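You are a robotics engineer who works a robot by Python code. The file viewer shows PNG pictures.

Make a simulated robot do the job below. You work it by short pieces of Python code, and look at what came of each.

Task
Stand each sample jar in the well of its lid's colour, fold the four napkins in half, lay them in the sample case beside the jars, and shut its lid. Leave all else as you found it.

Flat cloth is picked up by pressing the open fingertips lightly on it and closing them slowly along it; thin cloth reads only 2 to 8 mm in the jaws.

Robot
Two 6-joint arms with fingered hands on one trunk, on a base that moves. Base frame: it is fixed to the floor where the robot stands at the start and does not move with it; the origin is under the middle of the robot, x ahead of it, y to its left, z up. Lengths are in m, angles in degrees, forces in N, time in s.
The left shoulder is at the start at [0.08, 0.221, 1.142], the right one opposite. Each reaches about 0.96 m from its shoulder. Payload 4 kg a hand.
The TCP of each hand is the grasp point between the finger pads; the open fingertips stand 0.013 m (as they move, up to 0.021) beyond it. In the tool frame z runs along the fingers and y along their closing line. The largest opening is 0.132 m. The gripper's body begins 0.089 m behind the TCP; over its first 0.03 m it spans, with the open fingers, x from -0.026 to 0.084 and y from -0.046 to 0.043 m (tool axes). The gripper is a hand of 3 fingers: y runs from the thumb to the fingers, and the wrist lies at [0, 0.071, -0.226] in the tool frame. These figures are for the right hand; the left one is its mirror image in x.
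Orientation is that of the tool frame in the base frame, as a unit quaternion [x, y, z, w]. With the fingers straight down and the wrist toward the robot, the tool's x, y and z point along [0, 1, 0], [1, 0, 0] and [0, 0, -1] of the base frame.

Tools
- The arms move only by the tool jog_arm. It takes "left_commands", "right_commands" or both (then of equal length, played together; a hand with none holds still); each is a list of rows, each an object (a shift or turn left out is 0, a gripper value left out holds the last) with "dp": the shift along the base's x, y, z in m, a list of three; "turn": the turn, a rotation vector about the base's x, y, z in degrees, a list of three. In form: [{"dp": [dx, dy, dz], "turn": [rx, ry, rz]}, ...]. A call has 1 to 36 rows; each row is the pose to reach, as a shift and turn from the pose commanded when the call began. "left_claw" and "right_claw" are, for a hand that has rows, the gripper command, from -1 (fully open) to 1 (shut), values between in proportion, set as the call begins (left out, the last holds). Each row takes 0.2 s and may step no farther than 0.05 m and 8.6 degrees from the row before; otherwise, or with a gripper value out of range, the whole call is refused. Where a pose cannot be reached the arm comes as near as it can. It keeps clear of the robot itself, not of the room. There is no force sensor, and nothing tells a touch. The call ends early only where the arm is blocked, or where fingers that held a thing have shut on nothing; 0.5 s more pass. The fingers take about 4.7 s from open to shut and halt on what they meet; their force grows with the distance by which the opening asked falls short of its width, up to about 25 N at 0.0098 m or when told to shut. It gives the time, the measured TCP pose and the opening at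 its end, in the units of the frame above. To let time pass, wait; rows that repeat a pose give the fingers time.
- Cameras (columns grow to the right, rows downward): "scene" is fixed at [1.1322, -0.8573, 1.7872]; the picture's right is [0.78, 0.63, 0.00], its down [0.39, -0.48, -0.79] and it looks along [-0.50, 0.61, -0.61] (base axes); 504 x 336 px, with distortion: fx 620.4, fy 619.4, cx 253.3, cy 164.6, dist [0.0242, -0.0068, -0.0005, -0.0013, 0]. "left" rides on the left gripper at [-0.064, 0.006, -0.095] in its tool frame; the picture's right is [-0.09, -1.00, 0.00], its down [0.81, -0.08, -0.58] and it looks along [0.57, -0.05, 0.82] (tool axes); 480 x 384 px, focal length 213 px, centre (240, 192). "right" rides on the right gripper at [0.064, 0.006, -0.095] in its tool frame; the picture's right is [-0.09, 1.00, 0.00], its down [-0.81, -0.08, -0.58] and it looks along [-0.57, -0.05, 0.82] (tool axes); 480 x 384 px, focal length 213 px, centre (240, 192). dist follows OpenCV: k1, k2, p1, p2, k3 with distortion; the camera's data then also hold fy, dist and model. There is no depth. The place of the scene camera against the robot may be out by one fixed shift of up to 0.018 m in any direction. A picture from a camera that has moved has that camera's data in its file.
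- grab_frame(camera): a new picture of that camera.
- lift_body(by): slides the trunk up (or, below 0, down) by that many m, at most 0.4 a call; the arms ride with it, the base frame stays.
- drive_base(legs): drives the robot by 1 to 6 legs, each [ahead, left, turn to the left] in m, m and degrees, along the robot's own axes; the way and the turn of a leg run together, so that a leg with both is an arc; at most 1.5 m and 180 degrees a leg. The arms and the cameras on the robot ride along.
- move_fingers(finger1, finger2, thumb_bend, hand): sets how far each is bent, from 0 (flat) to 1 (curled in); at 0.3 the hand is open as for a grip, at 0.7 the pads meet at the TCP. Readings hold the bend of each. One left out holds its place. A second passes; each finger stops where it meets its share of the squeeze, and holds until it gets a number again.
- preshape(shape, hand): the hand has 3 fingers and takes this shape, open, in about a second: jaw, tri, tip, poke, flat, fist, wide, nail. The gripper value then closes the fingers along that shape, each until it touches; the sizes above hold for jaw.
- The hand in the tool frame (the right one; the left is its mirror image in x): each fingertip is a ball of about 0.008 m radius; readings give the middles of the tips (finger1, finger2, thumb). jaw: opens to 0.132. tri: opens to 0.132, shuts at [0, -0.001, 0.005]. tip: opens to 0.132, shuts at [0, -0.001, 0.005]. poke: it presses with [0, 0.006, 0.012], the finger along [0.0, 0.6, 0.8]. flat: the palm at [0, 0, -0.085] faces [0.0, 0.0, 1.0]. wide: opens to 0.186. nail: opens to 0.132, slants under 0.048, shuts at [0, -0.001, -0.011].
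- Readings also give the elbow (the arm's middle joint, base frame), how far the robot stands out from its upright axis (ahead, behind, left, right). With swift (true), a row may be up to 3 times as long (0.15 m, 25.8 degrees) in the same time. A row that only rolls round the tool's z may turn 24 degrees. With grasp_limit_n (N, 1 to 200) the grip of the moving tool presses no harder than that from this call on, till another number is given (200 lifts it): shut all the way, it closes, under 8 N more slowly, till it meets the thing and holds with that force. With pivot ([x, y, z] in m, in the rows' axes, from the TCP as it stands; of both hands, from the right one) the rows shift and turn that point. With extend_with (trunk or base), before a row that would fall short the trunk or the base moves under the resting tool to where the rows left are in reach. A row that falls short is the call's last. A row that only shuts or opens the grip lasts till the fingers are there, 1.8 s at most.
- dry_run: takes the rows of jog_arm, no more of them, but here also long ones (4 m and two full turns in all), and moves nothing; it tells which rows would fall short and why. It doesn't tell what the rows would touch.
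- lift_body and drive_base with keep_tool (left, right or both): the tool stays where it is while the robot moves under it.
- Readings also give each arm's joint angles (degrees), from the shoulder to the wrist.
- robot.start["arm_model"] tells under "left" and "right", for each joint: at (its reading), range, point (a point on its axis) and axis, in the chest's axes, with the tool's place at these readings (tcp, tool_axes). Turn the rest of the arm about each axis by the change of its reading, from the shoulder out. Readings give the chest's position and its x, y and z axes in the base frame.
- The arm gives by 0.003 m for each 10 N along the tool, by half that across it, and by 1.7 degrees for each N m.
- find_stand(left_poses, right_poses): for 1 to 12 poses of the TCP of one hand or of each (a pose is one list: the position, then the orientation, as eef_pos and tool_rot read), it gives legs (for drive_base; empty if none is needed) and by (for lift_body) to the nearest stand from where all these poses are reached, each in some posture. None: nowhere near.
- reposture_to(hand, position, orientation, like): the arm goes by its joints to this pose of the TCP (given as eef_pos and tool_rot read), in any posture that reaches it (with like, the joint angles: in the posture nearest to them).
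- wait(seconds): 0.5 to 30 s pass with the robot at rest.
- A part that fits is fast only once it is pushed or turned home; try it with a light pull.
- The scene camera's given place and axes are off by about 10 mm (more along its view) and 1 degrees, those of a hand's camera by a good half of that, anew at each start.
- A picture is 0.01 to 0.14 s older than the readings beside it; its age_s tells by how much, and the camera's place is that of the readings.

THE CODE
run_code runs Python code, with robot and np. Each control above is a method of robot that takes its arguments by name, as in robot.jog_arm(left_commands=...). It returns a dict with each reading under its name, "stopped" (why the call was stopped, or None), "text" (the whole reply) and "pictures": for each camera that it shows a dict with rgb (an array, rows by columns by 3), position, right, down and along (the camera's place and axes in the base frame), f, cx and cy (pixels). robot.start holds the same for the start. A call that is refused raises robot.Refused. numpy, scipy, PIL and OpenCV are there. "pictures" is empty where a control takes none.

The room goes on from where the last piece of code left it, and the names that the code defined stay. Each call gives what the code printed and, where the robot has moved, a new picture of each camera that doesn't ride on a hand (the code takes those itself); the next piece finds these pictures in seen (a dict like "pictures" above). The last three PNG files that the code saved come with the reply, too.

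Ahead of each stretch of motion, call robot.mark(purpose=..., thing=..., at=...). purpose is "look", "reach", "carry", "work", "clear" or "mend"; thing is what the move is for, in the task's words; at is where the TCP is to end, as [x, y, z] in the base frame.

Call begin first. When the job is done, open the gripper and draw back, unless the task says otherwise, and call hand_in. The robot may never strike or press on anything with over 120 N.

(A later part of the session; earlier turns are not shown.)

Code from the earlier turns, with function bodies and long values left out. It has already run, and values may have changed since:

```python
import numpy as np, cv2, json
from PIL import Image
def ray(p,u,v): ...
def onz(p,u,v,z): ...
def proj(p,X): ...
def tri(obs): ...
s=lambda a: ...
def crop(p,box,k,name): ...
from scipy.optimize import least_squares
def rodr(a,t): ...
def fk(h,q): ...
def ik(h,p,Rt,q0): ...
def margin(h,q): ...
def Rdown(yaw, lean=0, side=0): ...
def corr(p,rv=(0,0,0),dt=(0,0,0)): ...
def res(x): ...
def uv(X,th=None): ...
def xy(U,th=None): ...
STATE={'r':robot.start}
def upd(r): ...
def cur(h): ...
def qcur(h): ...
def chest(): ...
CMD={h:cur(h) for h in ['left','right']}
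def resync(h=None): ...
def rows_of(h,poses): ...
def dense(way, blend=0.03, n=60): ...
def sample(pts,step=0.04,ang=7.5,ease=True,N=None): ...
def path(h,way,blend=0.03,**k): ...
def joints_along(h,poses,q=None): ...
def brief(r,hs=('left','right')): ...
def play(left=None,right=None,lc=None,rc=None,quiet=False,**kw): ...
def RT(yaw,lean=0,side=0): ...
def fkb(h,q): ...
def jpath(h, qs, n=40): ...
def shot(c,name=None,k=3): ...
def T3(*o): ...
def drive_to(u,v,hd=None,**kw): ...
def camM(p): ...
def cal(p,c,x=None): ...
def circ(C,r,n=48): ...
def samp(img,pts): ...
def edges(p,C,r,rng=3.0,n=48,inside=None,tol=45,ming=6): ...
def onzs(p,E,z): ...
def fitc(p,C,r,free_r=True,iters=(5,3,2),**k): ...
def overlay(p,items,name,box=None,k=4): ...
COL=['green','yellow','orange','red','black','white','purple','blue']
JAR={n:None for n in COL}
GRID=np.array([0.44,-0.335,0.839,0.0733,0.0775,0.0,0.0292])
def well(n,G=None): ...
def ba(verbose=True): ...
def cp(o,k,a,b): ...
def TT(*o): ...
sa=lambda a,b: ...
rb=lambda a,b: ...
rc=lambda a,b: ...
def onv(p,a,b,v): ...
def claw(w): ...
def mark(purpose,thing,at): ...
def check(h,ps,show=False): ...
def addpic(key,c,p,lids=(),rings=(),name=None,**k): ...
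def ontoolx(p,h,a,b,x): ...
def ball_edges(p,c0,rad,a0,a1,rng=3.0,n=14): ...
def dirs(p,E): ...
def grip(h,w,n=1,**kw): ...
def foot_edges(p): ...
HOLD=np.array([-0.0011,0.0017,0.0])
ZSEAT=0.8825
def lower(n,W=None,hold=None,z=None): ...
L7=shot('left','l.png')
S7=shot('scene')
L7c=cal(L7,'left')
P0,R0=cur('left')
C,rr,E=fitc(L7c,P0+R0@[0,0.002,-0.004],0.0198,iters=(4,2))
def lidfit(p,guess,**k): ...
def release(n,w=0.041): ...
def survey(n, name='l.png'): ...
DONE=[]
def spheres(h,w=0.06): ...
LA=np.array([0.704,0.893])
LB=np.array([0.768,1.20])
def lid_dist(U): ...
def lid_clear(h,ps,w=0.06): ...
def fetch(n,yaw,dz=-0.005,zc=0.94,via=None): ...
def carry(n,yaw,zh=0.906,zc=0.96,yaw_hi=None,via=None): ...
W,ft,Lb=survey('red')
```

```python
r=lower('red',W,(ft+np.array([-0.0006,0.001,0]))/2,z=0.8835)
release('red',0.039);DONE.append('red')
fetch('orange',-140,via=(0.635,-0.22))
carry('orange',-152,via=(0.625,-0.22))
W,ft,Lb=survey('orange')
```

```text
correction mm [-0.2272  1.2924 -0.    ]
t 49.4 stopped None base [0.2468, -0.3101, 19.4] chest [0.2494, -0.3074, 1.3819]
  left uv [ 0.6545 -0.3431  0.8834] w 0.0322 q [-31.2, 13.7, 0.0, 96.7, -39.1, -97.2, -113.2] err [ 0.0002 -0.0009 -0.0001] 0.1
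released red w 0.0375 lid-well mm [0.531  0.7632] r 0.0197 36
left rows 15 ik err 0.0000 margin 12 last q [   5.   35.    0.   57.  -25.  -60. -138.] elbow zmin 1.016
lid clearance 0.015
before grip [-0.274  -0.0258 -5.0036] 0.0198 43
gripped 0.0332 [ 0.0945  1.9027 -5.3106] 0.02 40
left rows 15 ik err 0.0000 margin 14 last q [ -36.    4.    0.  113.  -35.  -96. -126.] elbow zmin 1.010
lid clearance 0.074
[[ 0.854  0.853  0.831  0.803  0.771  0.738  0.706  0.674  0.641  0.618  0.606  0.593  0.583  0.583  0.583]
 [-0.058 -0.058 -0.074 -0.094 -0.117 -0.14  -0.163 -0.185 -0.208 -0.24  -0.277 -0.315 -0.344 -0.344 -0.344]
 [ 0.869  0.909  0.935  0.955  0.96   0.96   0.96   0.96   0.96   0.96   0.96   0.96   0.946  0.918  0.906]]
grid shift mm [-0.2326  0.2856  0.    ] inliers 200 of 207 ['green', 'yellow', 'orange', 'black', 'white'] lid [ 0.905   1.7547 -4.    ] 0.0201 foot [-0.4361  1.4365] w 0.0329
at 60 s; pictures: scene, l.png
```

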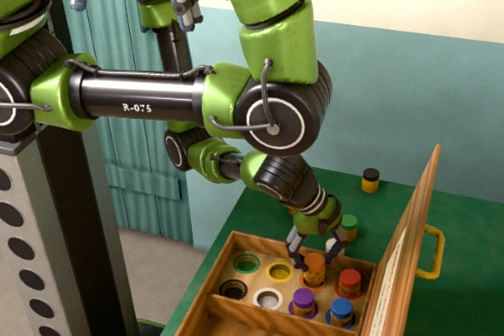

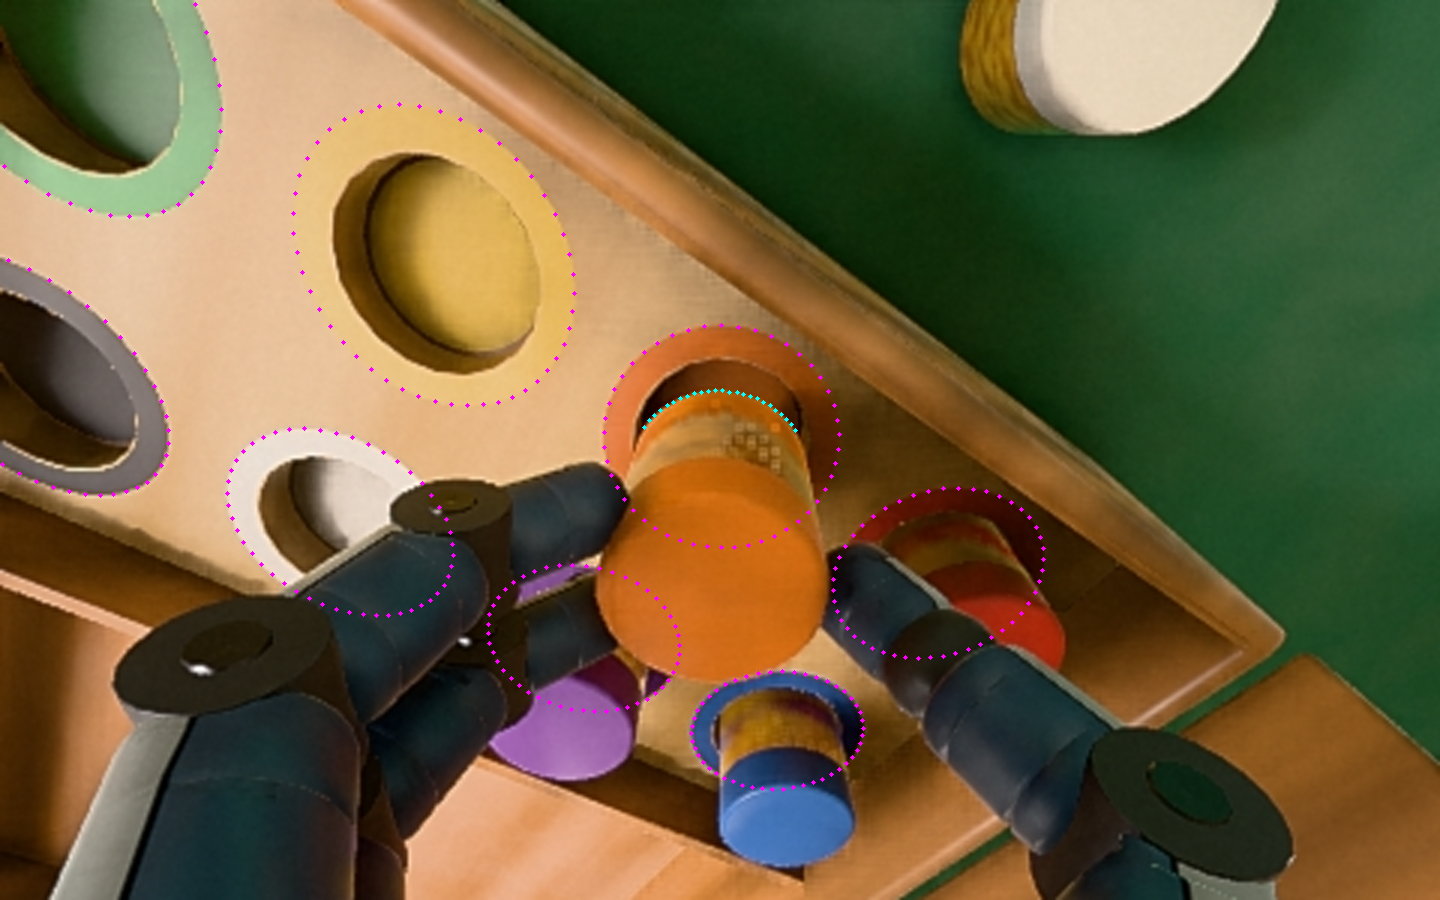

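```python
r=lower('orange',W,ft+[0.0003,0,0])
release('orange');DONE.append('orange')
fetch('white',-165)
carry('white',-155)
W,ft,Lb=survey('white')
pc=cal(Lb,'left');Image.fromarray(Lb['rgb']).resize((1440,1152),Image.BICUBIC).save('a.png')
```

```text
correction mm [-0.6037  1.7233 -0.    ]
t 61.4 stopped None base [0.2468, -0.3101, 19.4] chest [0.2489, -0.3074, 1.3819]
  left uv [ 0.5825 -0.3436  0.8834] w 0.0329 q [-35.7, 2.0, 0.0, 111.4, -35.3, -92.5, -124.3] err [ 0.0003 -0.0011  0.0009] 0.1
released orange w 0.04 lid-well mm [0.2158 0.3614] r 0.0196 40
left rows 9 ik err 0.0000 margin 17 last q [ -17.   -6.    0.  114.  -21.  -73. -148.] elbow zmin 1.005
lid clearance 0.072
before grip [-2.8665  0.8604 -4.9937] 0.0197 31
gripped 0.0316 [-2.5757  1.0881 -4.9989] 0.0197 20
left rows 11 ik err 0.0000 margin 8 last q [ -51.    3.    0.  114.  -40. -102. -118.] elbow zmin 1.005
lid clearance 0.079
[[ 0.6    0.6    0.594  0.583  0.568  0.553  0.537  0.522  0.512  0.512  0.512]
 [-0.233 -0.233 -0.245 -0.269 -0.301 -0.334 -0.366 -0.399 -0.42  -0.42  -0.42 ]
 [ 0.868  0.904  0.936  0.959  0.96   0.96   0.96   0.96   0.942  0.917  0.906]]
grid shift mm [-0.4343  0.1105  0.    ] inliers 139 of 150 ['yellow', 'black', 'white'] lid [-1.8205  1.142  -3.9982] 0.0199 foot [-2.8107  1.2905] w 0.0319
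at 70 s; pictures: scene, l.png, a.png
```

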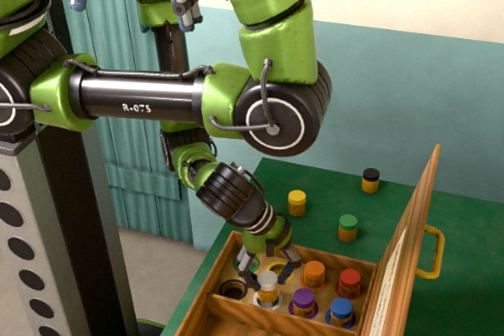

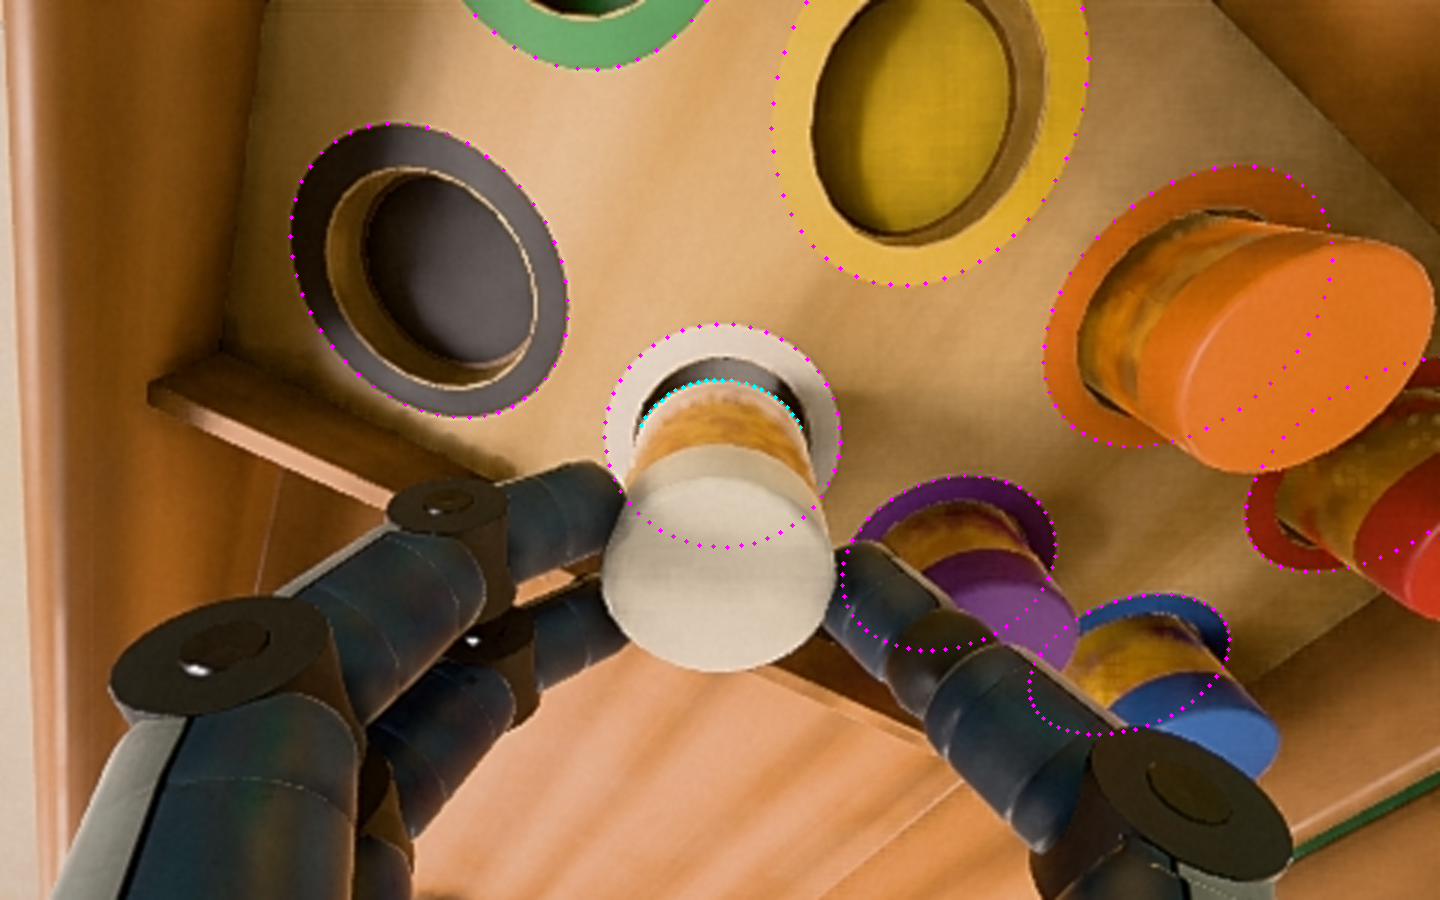

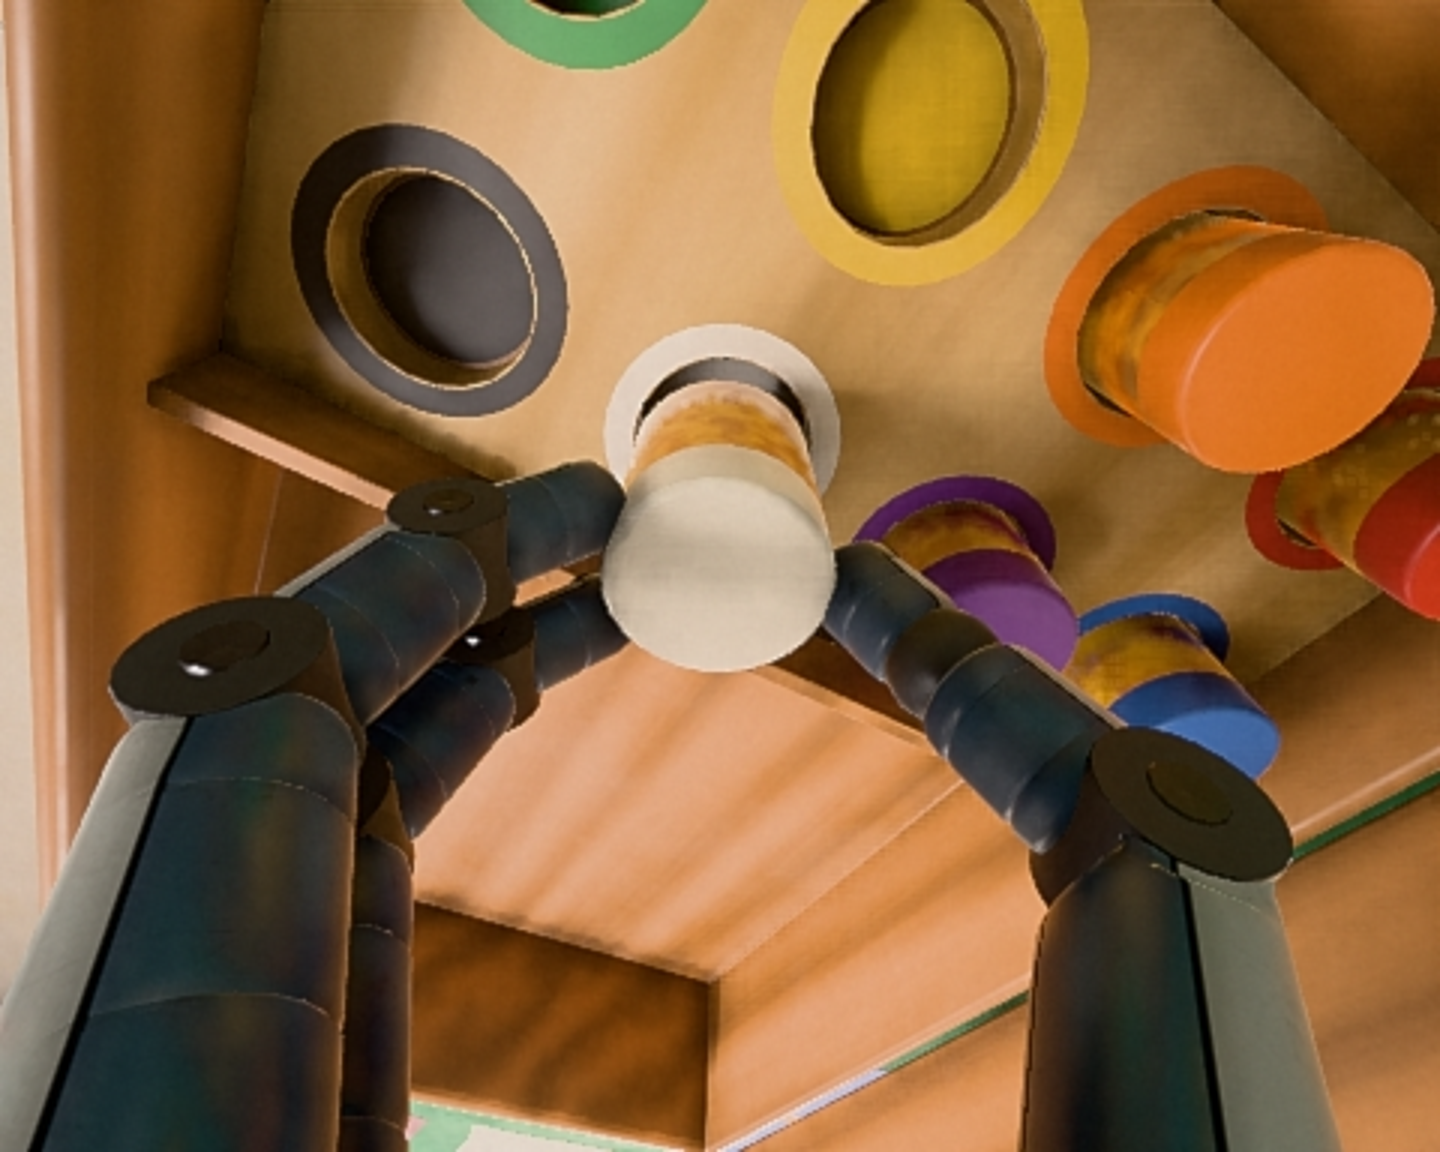

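```python
print('front wall at tray',uv(onz(pc,s(222),s(350),GRID[2])),uv(onz(pc,s(268),s(0),GRID[2])))
for z in [0.89,0.893,0.896]: print(z,'front rim',uv(onz(pc,s(45),s(400),z)),uv(onz(pc,s(22),s(400),z)),'right rim',uv(onz(pc,s(715),s(1150),z)),uv(onz(pc,s(415),s(1103),z)))
for z in [0.81,0.813,0.816]: print(z,'floor',uv(onz(pc,s(717),s(982),z)),uv(onz(pc,s(415),s(900),z)),uv(onz(pc,s(277),s(480),z)))
for z in [0.87,0.875]: print(z,'div top',uv(onz(pc,s(148),s(384),z)),uv(onz(pc,s(148),s(403),z)))
r=lower('white',W,ft+[0.0004,0,0])
release('white');DONE.append('white')
fetch('yellow',-140)
carry('yellow',-155)
W,ft,Lb=survey('yellow')
```

```text
front wall at tray [ 0.3999 -0.457   0.8523] [ 0.3997 -0.3884  0.8523]
0.89 front rim [ 0.3941 -0.4589  0.89  ] [ 0.3905 -0.461   0.89  ] right rim [ 0.6997 -0.7519  0.89  ] [ 0.5437 -0.7694  0.89  ]
0.893 front rim [ 0.3964 -0.4564  0.893 ] [ 0.3929 -0.4584  0.893 ] right rim [ 0.6937 -0.7414  0.893 ] [ 0.5419 -0.7584  0.893 ]
0.896 front rim [ 0.3987 -0.4538  0.896 ] [ 0.3954 -0.4558  0.896 ] right rim [ 0.6877 -0.7308  0.896 ] [ 0.5401 -0.7473  0.896 ]
0.81 floor [ 0.6966 -0.747   0.81  ] [ 0.5061 -0.7514  0.81  ] [ 0.3979 -0.5193  0.81  ]
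0.813 floor [ 0.6931 -0.741   0.813 ] [ 0.5057 -0.7453  0.813 ] [ 0.3992 -0.5169  0.813 ]
0.816 floor [ 0.6897 -0.7349  0.816 ] [ 0.5053 -0.7392  0.816 ] [ 0.4005 -0.5145  0.816 ]
0.87 div top [ 0.3971 -0.4612  0.87  ] [ 0.3973 -0.4657  0.87  ]
0.875 div top [ 0.4002 -0.4575  0.875 ] [ 0.4005 -0.4618  0.875 ]
correction mm [ 0.4343  0.1213 -0.    ]
t 71.9 stopped None base [0.2468, -0.3101, 19.4] chest [0.2487, -0.3076, 1.3819]
  left uv [ 0.5116 -0.4207  0.8832] w 0.0322 q [-51.4, 2.0, 0.0, 111.4, -39.5, -99.7, -115.1] err [-0.0002 -0.001   0.0007] 0.2
released white w 0.04 lid-well mm [0.0307 0.463 ] r 0.0197 33
left rows 13 ik err 0.0000 margin 7 last q [   2.  -26.    0.  130.  -25.  -72. -141.] elbow zmin 1.005
lid clearance 0.145
before grip [-1.9699  0.755  -4.3948] 0.0192 43
gripped 0.0301 [-2.8851  1.1502 -4.1948] 0.0197 31
left rows 12 ik err 0.0000 margin 3 last q [ -43.   -5.    0.  123.  -37.  -98. -124.] elbow zmin 1.005
lid clearance 0.146
[[ 0.477  0.477  0.479  0.483  0.488  0.493  0.498  0.503  0.508  0.512  0.512  0.512]
 [-0.103 -0.103 -0.116 -0.142 -0.178 -0.214 -0.249 -0.285 -0.321 -0.344 -0.344 -0.344]
 [ 0.868  0.904  0.937  0.96   0.96   0.96   0.96   0.96   0.96   0.942  0.917  0.906]]
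grid shift mm [-0.3736  0.5192  0.    ] inliers 98 of 118 ['green', 'yellow', 'black'] lid [-2.5612  1.2214 -3.9997] 0.0196 foot [-2.6689  1.2933] w 0.0301
at 82 s; pictures: scene, l.png
```

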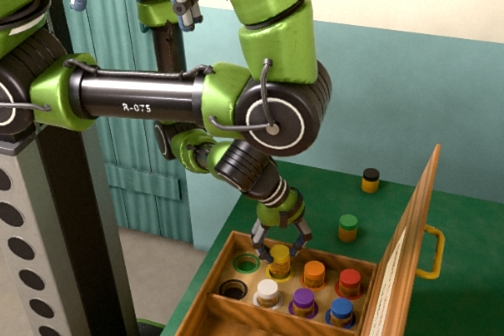

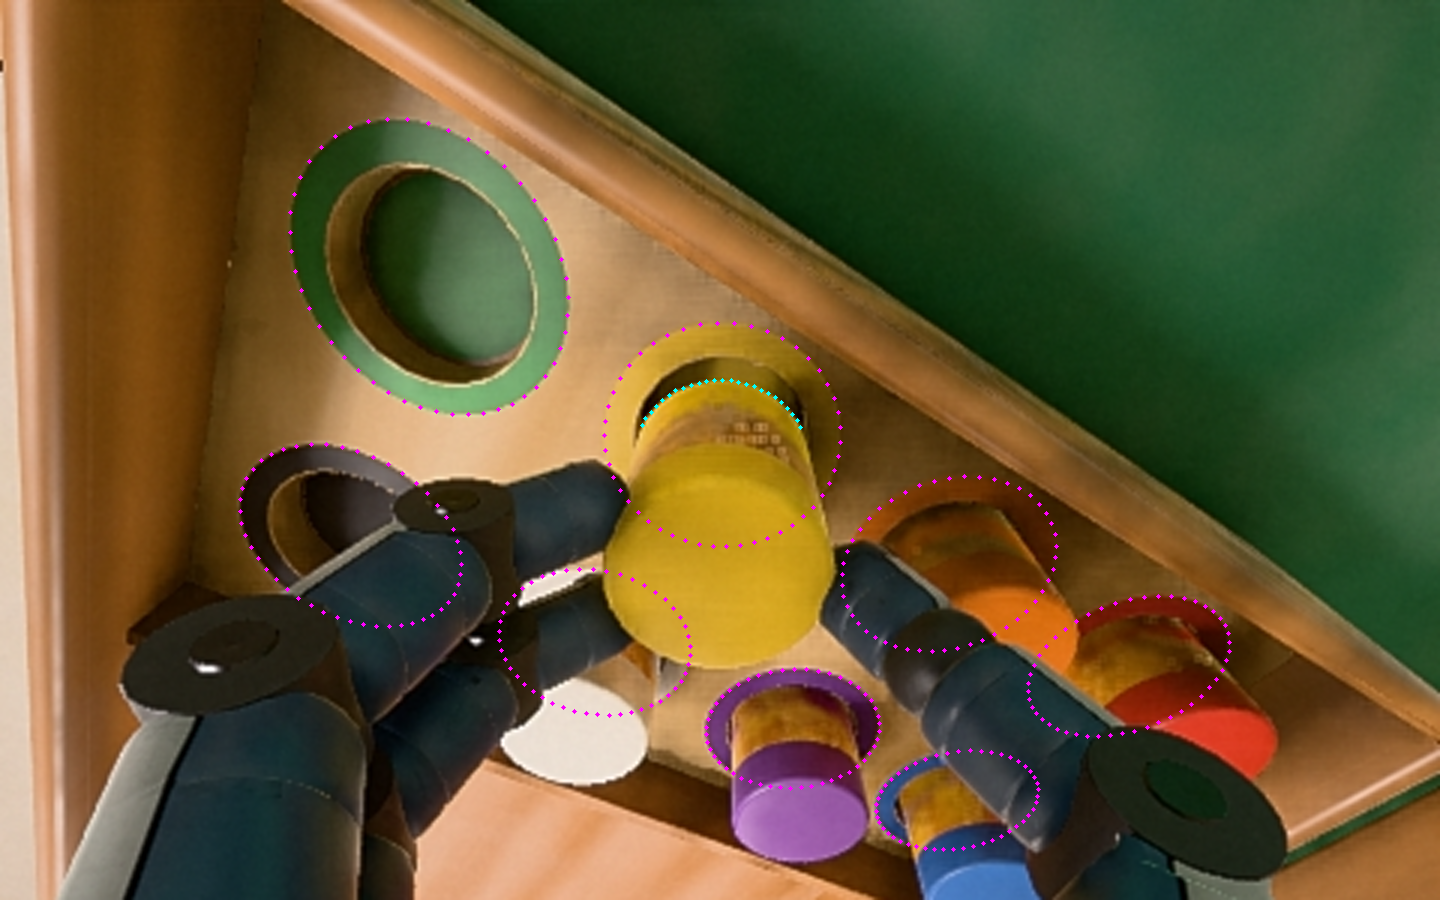

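```python
r=lower('yellow',W,ft+[0.0002,0,0])
release('yellow');DONE.append('yellow')
GZ=0.0025
def survey(n,name='l.png'):
    p=shot('left');pc=cal(p,'left');P0,R0=cur('left');Es=[]
    for m in COL:
        c=proj(pc,well(m))[0]
        if not(-20<c[0]<500 and -20<c[1]<230):continue
        E=edges(pc,well(m),GRID[6],3.0,72,tol=70 if m not in DONE else 300)
        if len(E)>=10:Es.append((m,E,onzs(pc,E,GRID[2])))
    f=lambda x:np.concatenate([np.linalg.norm(X[:,:2]-well(m)[:2]-x,axis=1)-GRID[6] for m,E,X in Es])
    sol=least_squares(f,[0,0],loss='cauchy',f_scale=0.0003);sh=np.r_[sol.x,0]
    C,rr,k=lidfit(p,P0+R0@(HOLD+[0,0,-0.004+GZ]));lid=R0.T@(C-P0)
    F=ball_edges(p,(240.5,155.5),28.2,-150,-30,rng=4,n=25);X=(onzs(pc,F,P0[2]-0.045-GZ)-P0)@R0
    ft=least_squares(lambda x:np.linalg.norm(X[:,:2]-x[:2],axis=1)-0.019,[0,0],loss='cauchy',f_scale=0.0004).x
    print('grid shift mm',1000*uv(sh),'inliers',(np.abs(sol.fun)<0.0006).sum(),'of',len(sol.fun),[m for m,_,_ in Es],'lid',1000*lid,round(rr,4),'foot',1000*ft,'w',STATE['r']['left_grip_width'])
    overlay(p,[(proj(pc,circ(well(m)+sh,GRID[6])),(255,0,255)) for m in COL]+[(F,(0,255,255))],name,(0,0,480,300),3)
    return well(n)+sh,np.r_[ft,0],p
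fetch('black',-128,dz=-0.005+GZ)
carry('black',-178,zh=0.9085,zc=0.962)
W,ft,Lb=survey('black')
```

```text
correction mm [ 0.1196  0.264  -0.    ]
t 83.2 stopped None base [0.2468, -0.3101, 19.4] chest [0.2485, -0.3073, 1.3819]
  left uv [ 0.5114 -0.3447  0.8831] w 0.0301 q [-42.9, -6.3, 0.0, 120.4, -36.8, -95.6, -121.3] err [-0.0001 -0.0006  0.0006] 0.3
released yellow w 0.0394 lid-well mm [0.1292 0.9422] r 0.0198 30
left rows 15 ik err 0.0000 margin 15 last q [  20.    3.    0.  104.  -21.  -73. -148.] elbow zmin 1.005
lid clearance 0.135
before grip [-0.5176  0.5552 -2.2577] 0.0198 45
gripped 0.0322 [-1.1104  1.8175 -2.1547] 0.0197 43
left rows 17 ik err 0.0000 margin 9 last q [ -59.   -6.    0.  125.  -35.  -95. -129.] elbow zmin 1.005
lid clearance 0.171
[[ 0.624  0.624  0.613  0.6    0.585  0.57   0.556  0.541  0.526  0.511  0.496  0.481  0.466  0.452  0.44   0.44   0.44 ]
 [ 0.038  0.037  0.009 -0.023 -0.059 -0.096 -0.133 -0.17  -0.207 -0.244 -0.281 -0.318 -0.354 -0.391 -0.421 -0.421 -0.421]
 [ 0.871  0.911  0.935  0.954  0.962  0.962  0.962  0.962  0.962  0.962  0.962  0.962  0.962  0.962  0.948  0.92   0.908]]
grid shift mm [-0.8438  0.4587  0.    ] inliers 219 of 243 ['green', 'yellow', 'orange', 'black', 'white', 'purple'] lid [-1.3909  1.8465 -1.4994] 0.0196 foot [-1.8513  1.0828] w 0.0316
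at 96 s; pictures: scene, l.png
```

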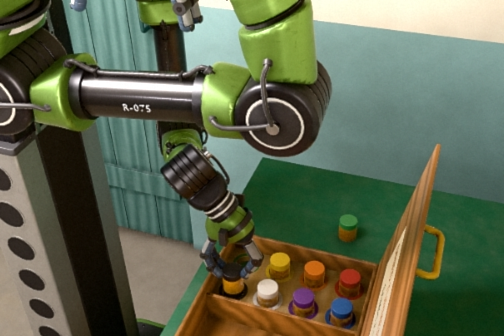

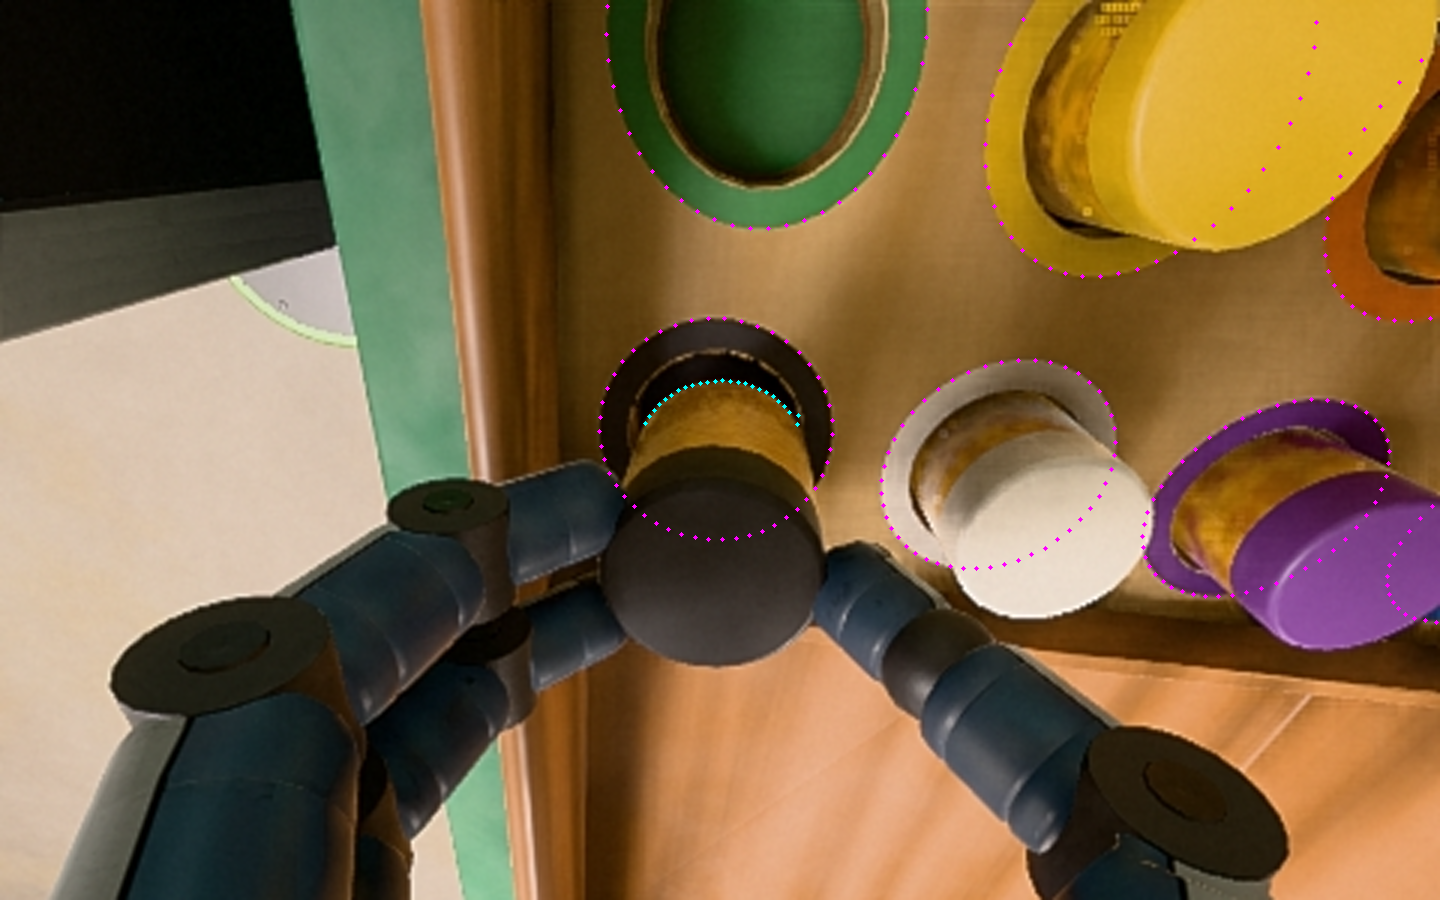

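```python
def lower2(n,W,hold,z=0.888):
    P0,R0=cur('left');pc,Rc=CMD['left']
    foot=P0+R0@(hold+[0,0,0.0475]);d=(W+xy([0.0007,0,0])-foot)*[1,1,0];print('correction mm',1000*uv(d))
    a=pc+d
    return play(left=[(np.r_[a[:2],k],Rc) for k in [0.905,0.898,0.892,z+0.001,z]])
r=lower2('black',W,ft+[0.0002,0.0003,0])
p=release('black',0.039);DONE.append('black')
Image.fromarray(p['rgb']).resize((1440,1152),Image.BICUBIC).save('a.png')
fetch('green',-150,dz=-0.005+GZ)
carry('green',-178,zh=0.9085,zc=0.962)
W,ft,Lb=survey('green')
```

```text
correction mm [-0.4925  1.1514 -0.    ]
t 97.0 stopped None base [0.2468, -0.3101, 19.4] chest [0.2484, -0.3074, 1.3819]
  left uv [ 0.4393 -0.4213  0.8898] w 0.0316 q [-59.6, -7.7, 0.0, 122.8, -34.6, -92.9, -126.9] err [ 0.0005 -0.0015  0.0018] 0.2
released black w 0.0369 lid-well mm [-0.7128  0.0758] r 0.0196 28
left rows 13 ik err 0.0000 margin 15 last q [  -5.   -5.    0.  113.  -23.  -75. -145.] elbow zmin 1.005
lid clearance 0.126
before grip [-1.4914  0.4959 -3.1916] 0.0194 44
gripped 0.0319 [-1.1783  1.565  -2.3914] 0.0197 35
left rows 12 ik err 0.0000 margin 7 last q [ -50.  -16.    0.  134.  -31.  -90. -135.] elbow zmin 1.005
lid clearance 0.146
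[[ 0.61   0.61   0.595  0.575  0.552  0.528  0.504  0.48   0.456  0.44   0.44   0.44 ]
 [-0.149 -0.149 -0.167 -0.189 -0.216 -0.243 -0.271 -0.299 -0.326 -0.345 -0.345 -0.345]
 [ 0.87   0.907  0.934  0.954  0.962  0.962  0.962  0.962  0.962  0.945  0.919  0.908]]
grid shift mm [0.3682 0.7169 0.    ] inliers 41 of 169 ['green', 'yellow', 'orange', 'black', 'white'] lid [-0.4821  1.4034 -1.4998] 0.02 foot [-0.5989  1.0708] w 0.0319
at 108 s; pictures: scene, a.png, l.png
```

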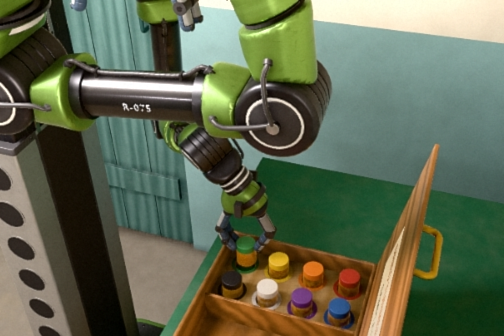

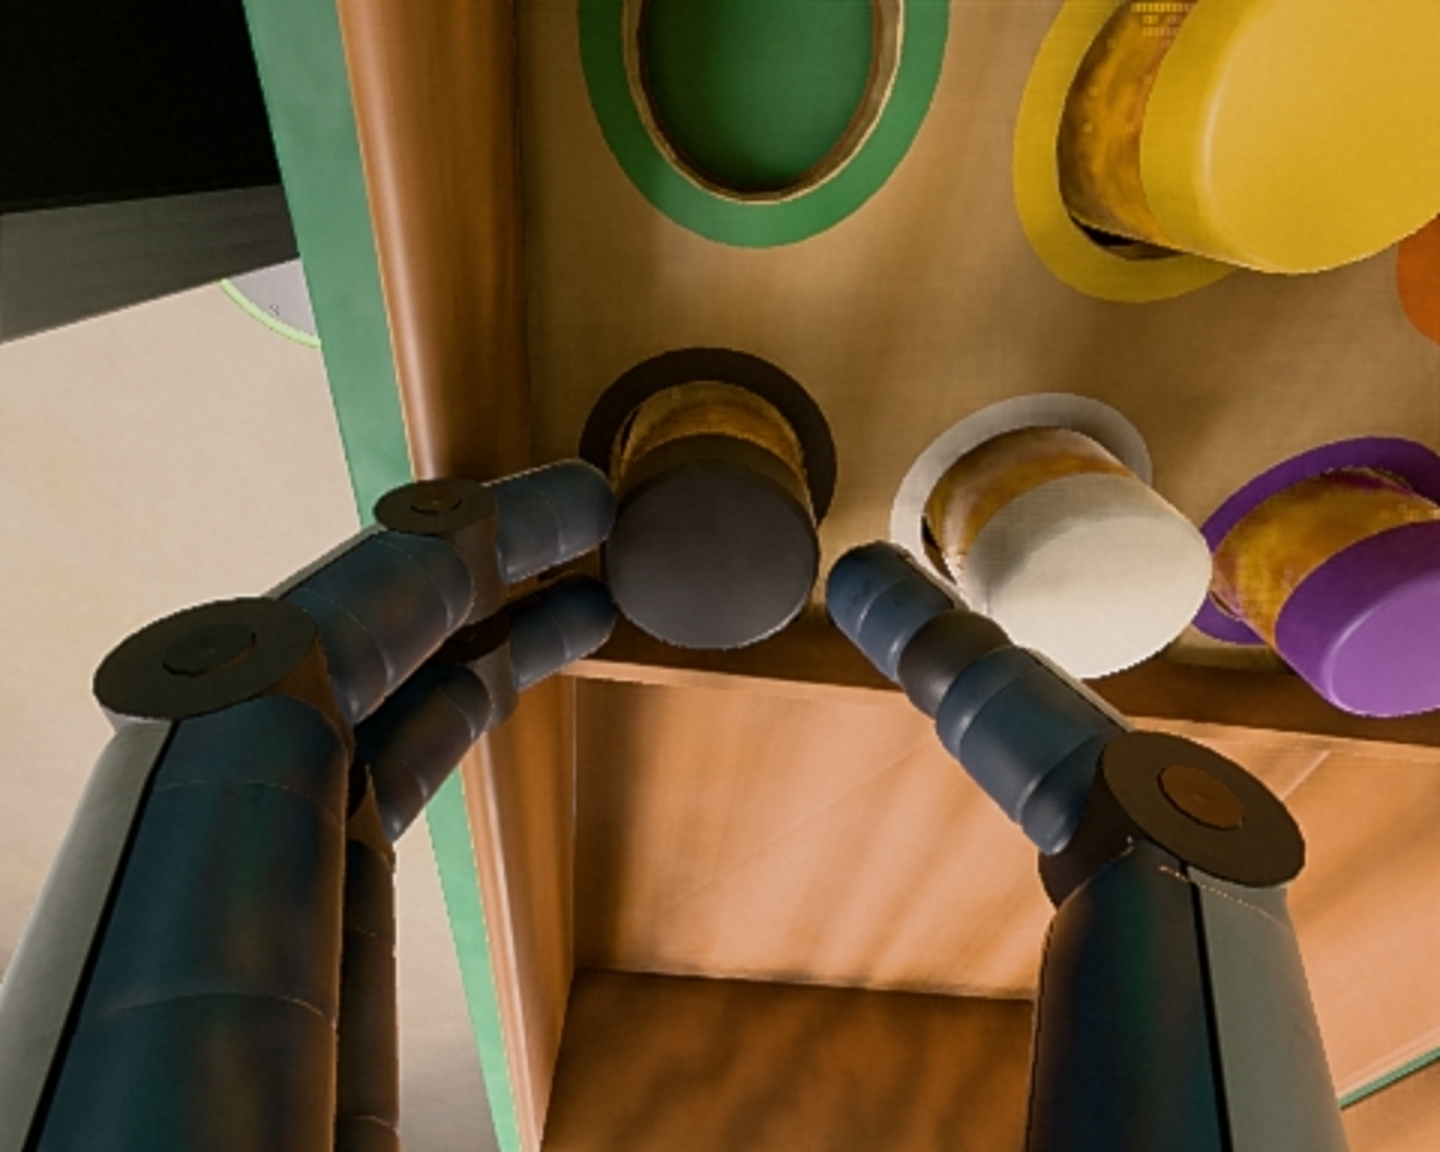

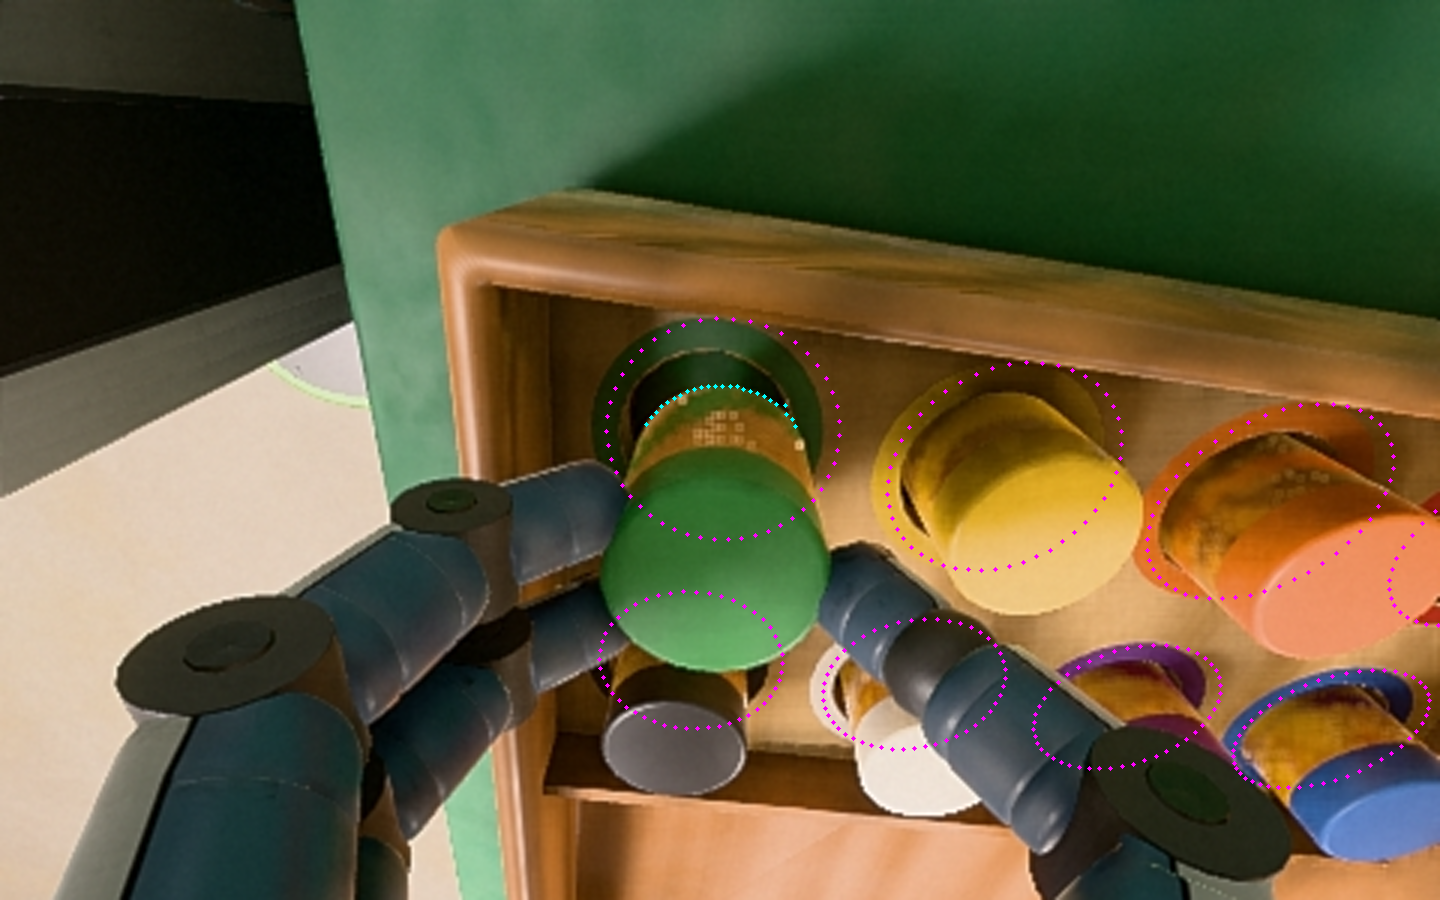

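```python
def refit_grid(p,cam='left',init=(0,0,0)):
    pc=cal(p,cam);G=GRID.copy();G[[0,1,5]]+=init
    for rg in (4,2.5,1.5):
        Es=[]
        for m in COL:
            c=proj(pc,well(m,G))[0]
            if not(-20<c[0]<500 and -20<c[1]<300):continue
            E=edges(pc,well(m,G),G[6],rg,72,tol=300)
            if len(E)>=10:Es.append((m,onzs(pc,E,G[2])))
        def f(x):
            H=G.copy();H[[0,1,5]]=x
            return np.concatenate([np.linalg.norm(X-well(m,H),axis=1)-H[6] for m,X in Es])
        sol=least_squares(f,G[[0,1,5]],loss='cauchy',f_scale=0.0003,x_scale=[0.001,0.001,0.3]);G[[0,1,5]]=sol.x
    print(G-GRID,(np.abs(sol.fun)<0.0006).sum(),len(sol.fun))
    overlay(p,[(proj(pc,circ(well(m,G),G[6])),(255,0,255)) for m in COL],'l.png',(0,0,480,300),3)
    return G
Gn=refit_grid(Lb,init=(-0.004,0.0005,0))
```

```text
[-0.0041  0.0008  0.      0.      0.     -0.087   0.    ] 206 315
at 108 s; pictures: l.png
```

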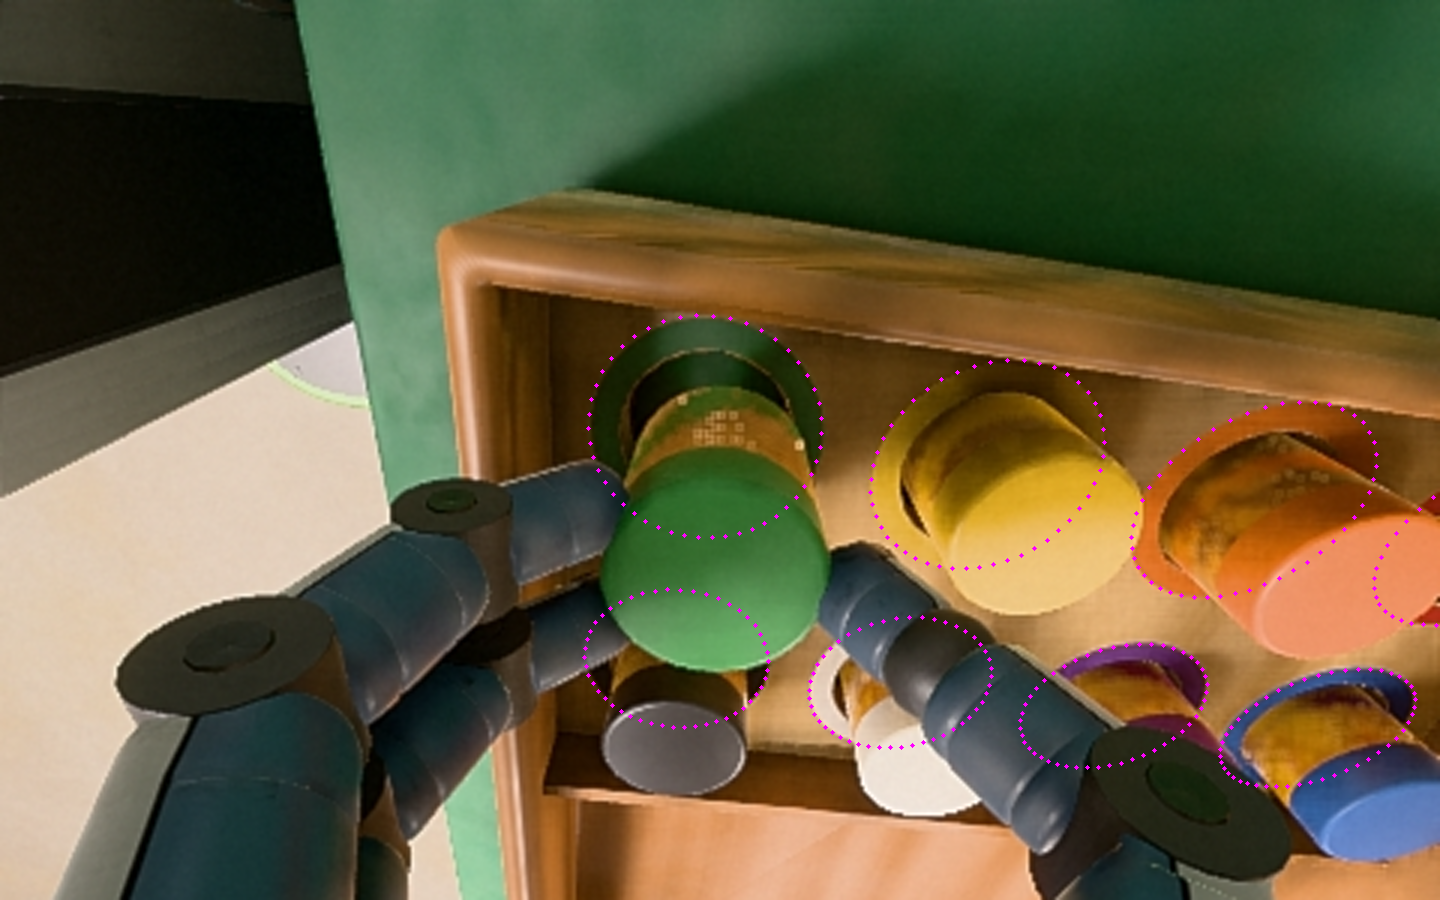

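```python
GRID[:]=Gn;LA[0]-=0.004;LB[0]-=0.004
P0,R0=cur('left');pc_,Rc=CMD['left']
foot=P0+R0@(ft+[0,0.0002,0.0475]);d=(well('green')+xy([0.0009,0,0])-foot)*[1,1,0];print(1000*uv(d));a=pc_+d
r=play(left=[(np.r_[a[:2],k],Rc) for k in [0.907,0.902,0.896,0.892,0.8915]])
print(r['left_bend'])
mark('clear','green jar',CMD['left'][0]+[0,0,0.04])
r=upd(robot.move_fingers(thumb_bend=0.55,hand='left'));print(r['left_bend'],r['left_fingertips'])
p=shot('left','a.png');C,rr,k=lidfit(p,np.r_[well('green')[:2],0.8865]);print(1000*(uv(C)-uv(well('green'))),rr,k)
G2=refit_grid(p)
```

```text
[-3.2058  2.2504 -0.    ]
t 109.3 stopped None base [0.2468, -0.3101, 19.4] chest [0.248, -0.3072, 1.3819]
  left uv [ 0.4363 -0.3437  0.8919] w 0.0319 q [-51.2, -18.1, 0.0, 132.1, -31.2, -87.9, -132.3] err [ 0.0001 -0.0006  0.0004] 0.4
[0.6, 0.61, 0.6]
[0.6, 0.61, 0.55] [[-0.0116, 0.0239, 0.0053], [0.0113, 0.0226, 0.0045], [0.0001, -0.0336, 0.0034]]
[ 2.4323 -0.4317 34.2462] 0.019878389030656952 17
[ 0.0008 -0.0001  0.      0.      0.      0.0478  0.    ] 222 293
at 110 s; pictures: scene, a.png, l.png
```

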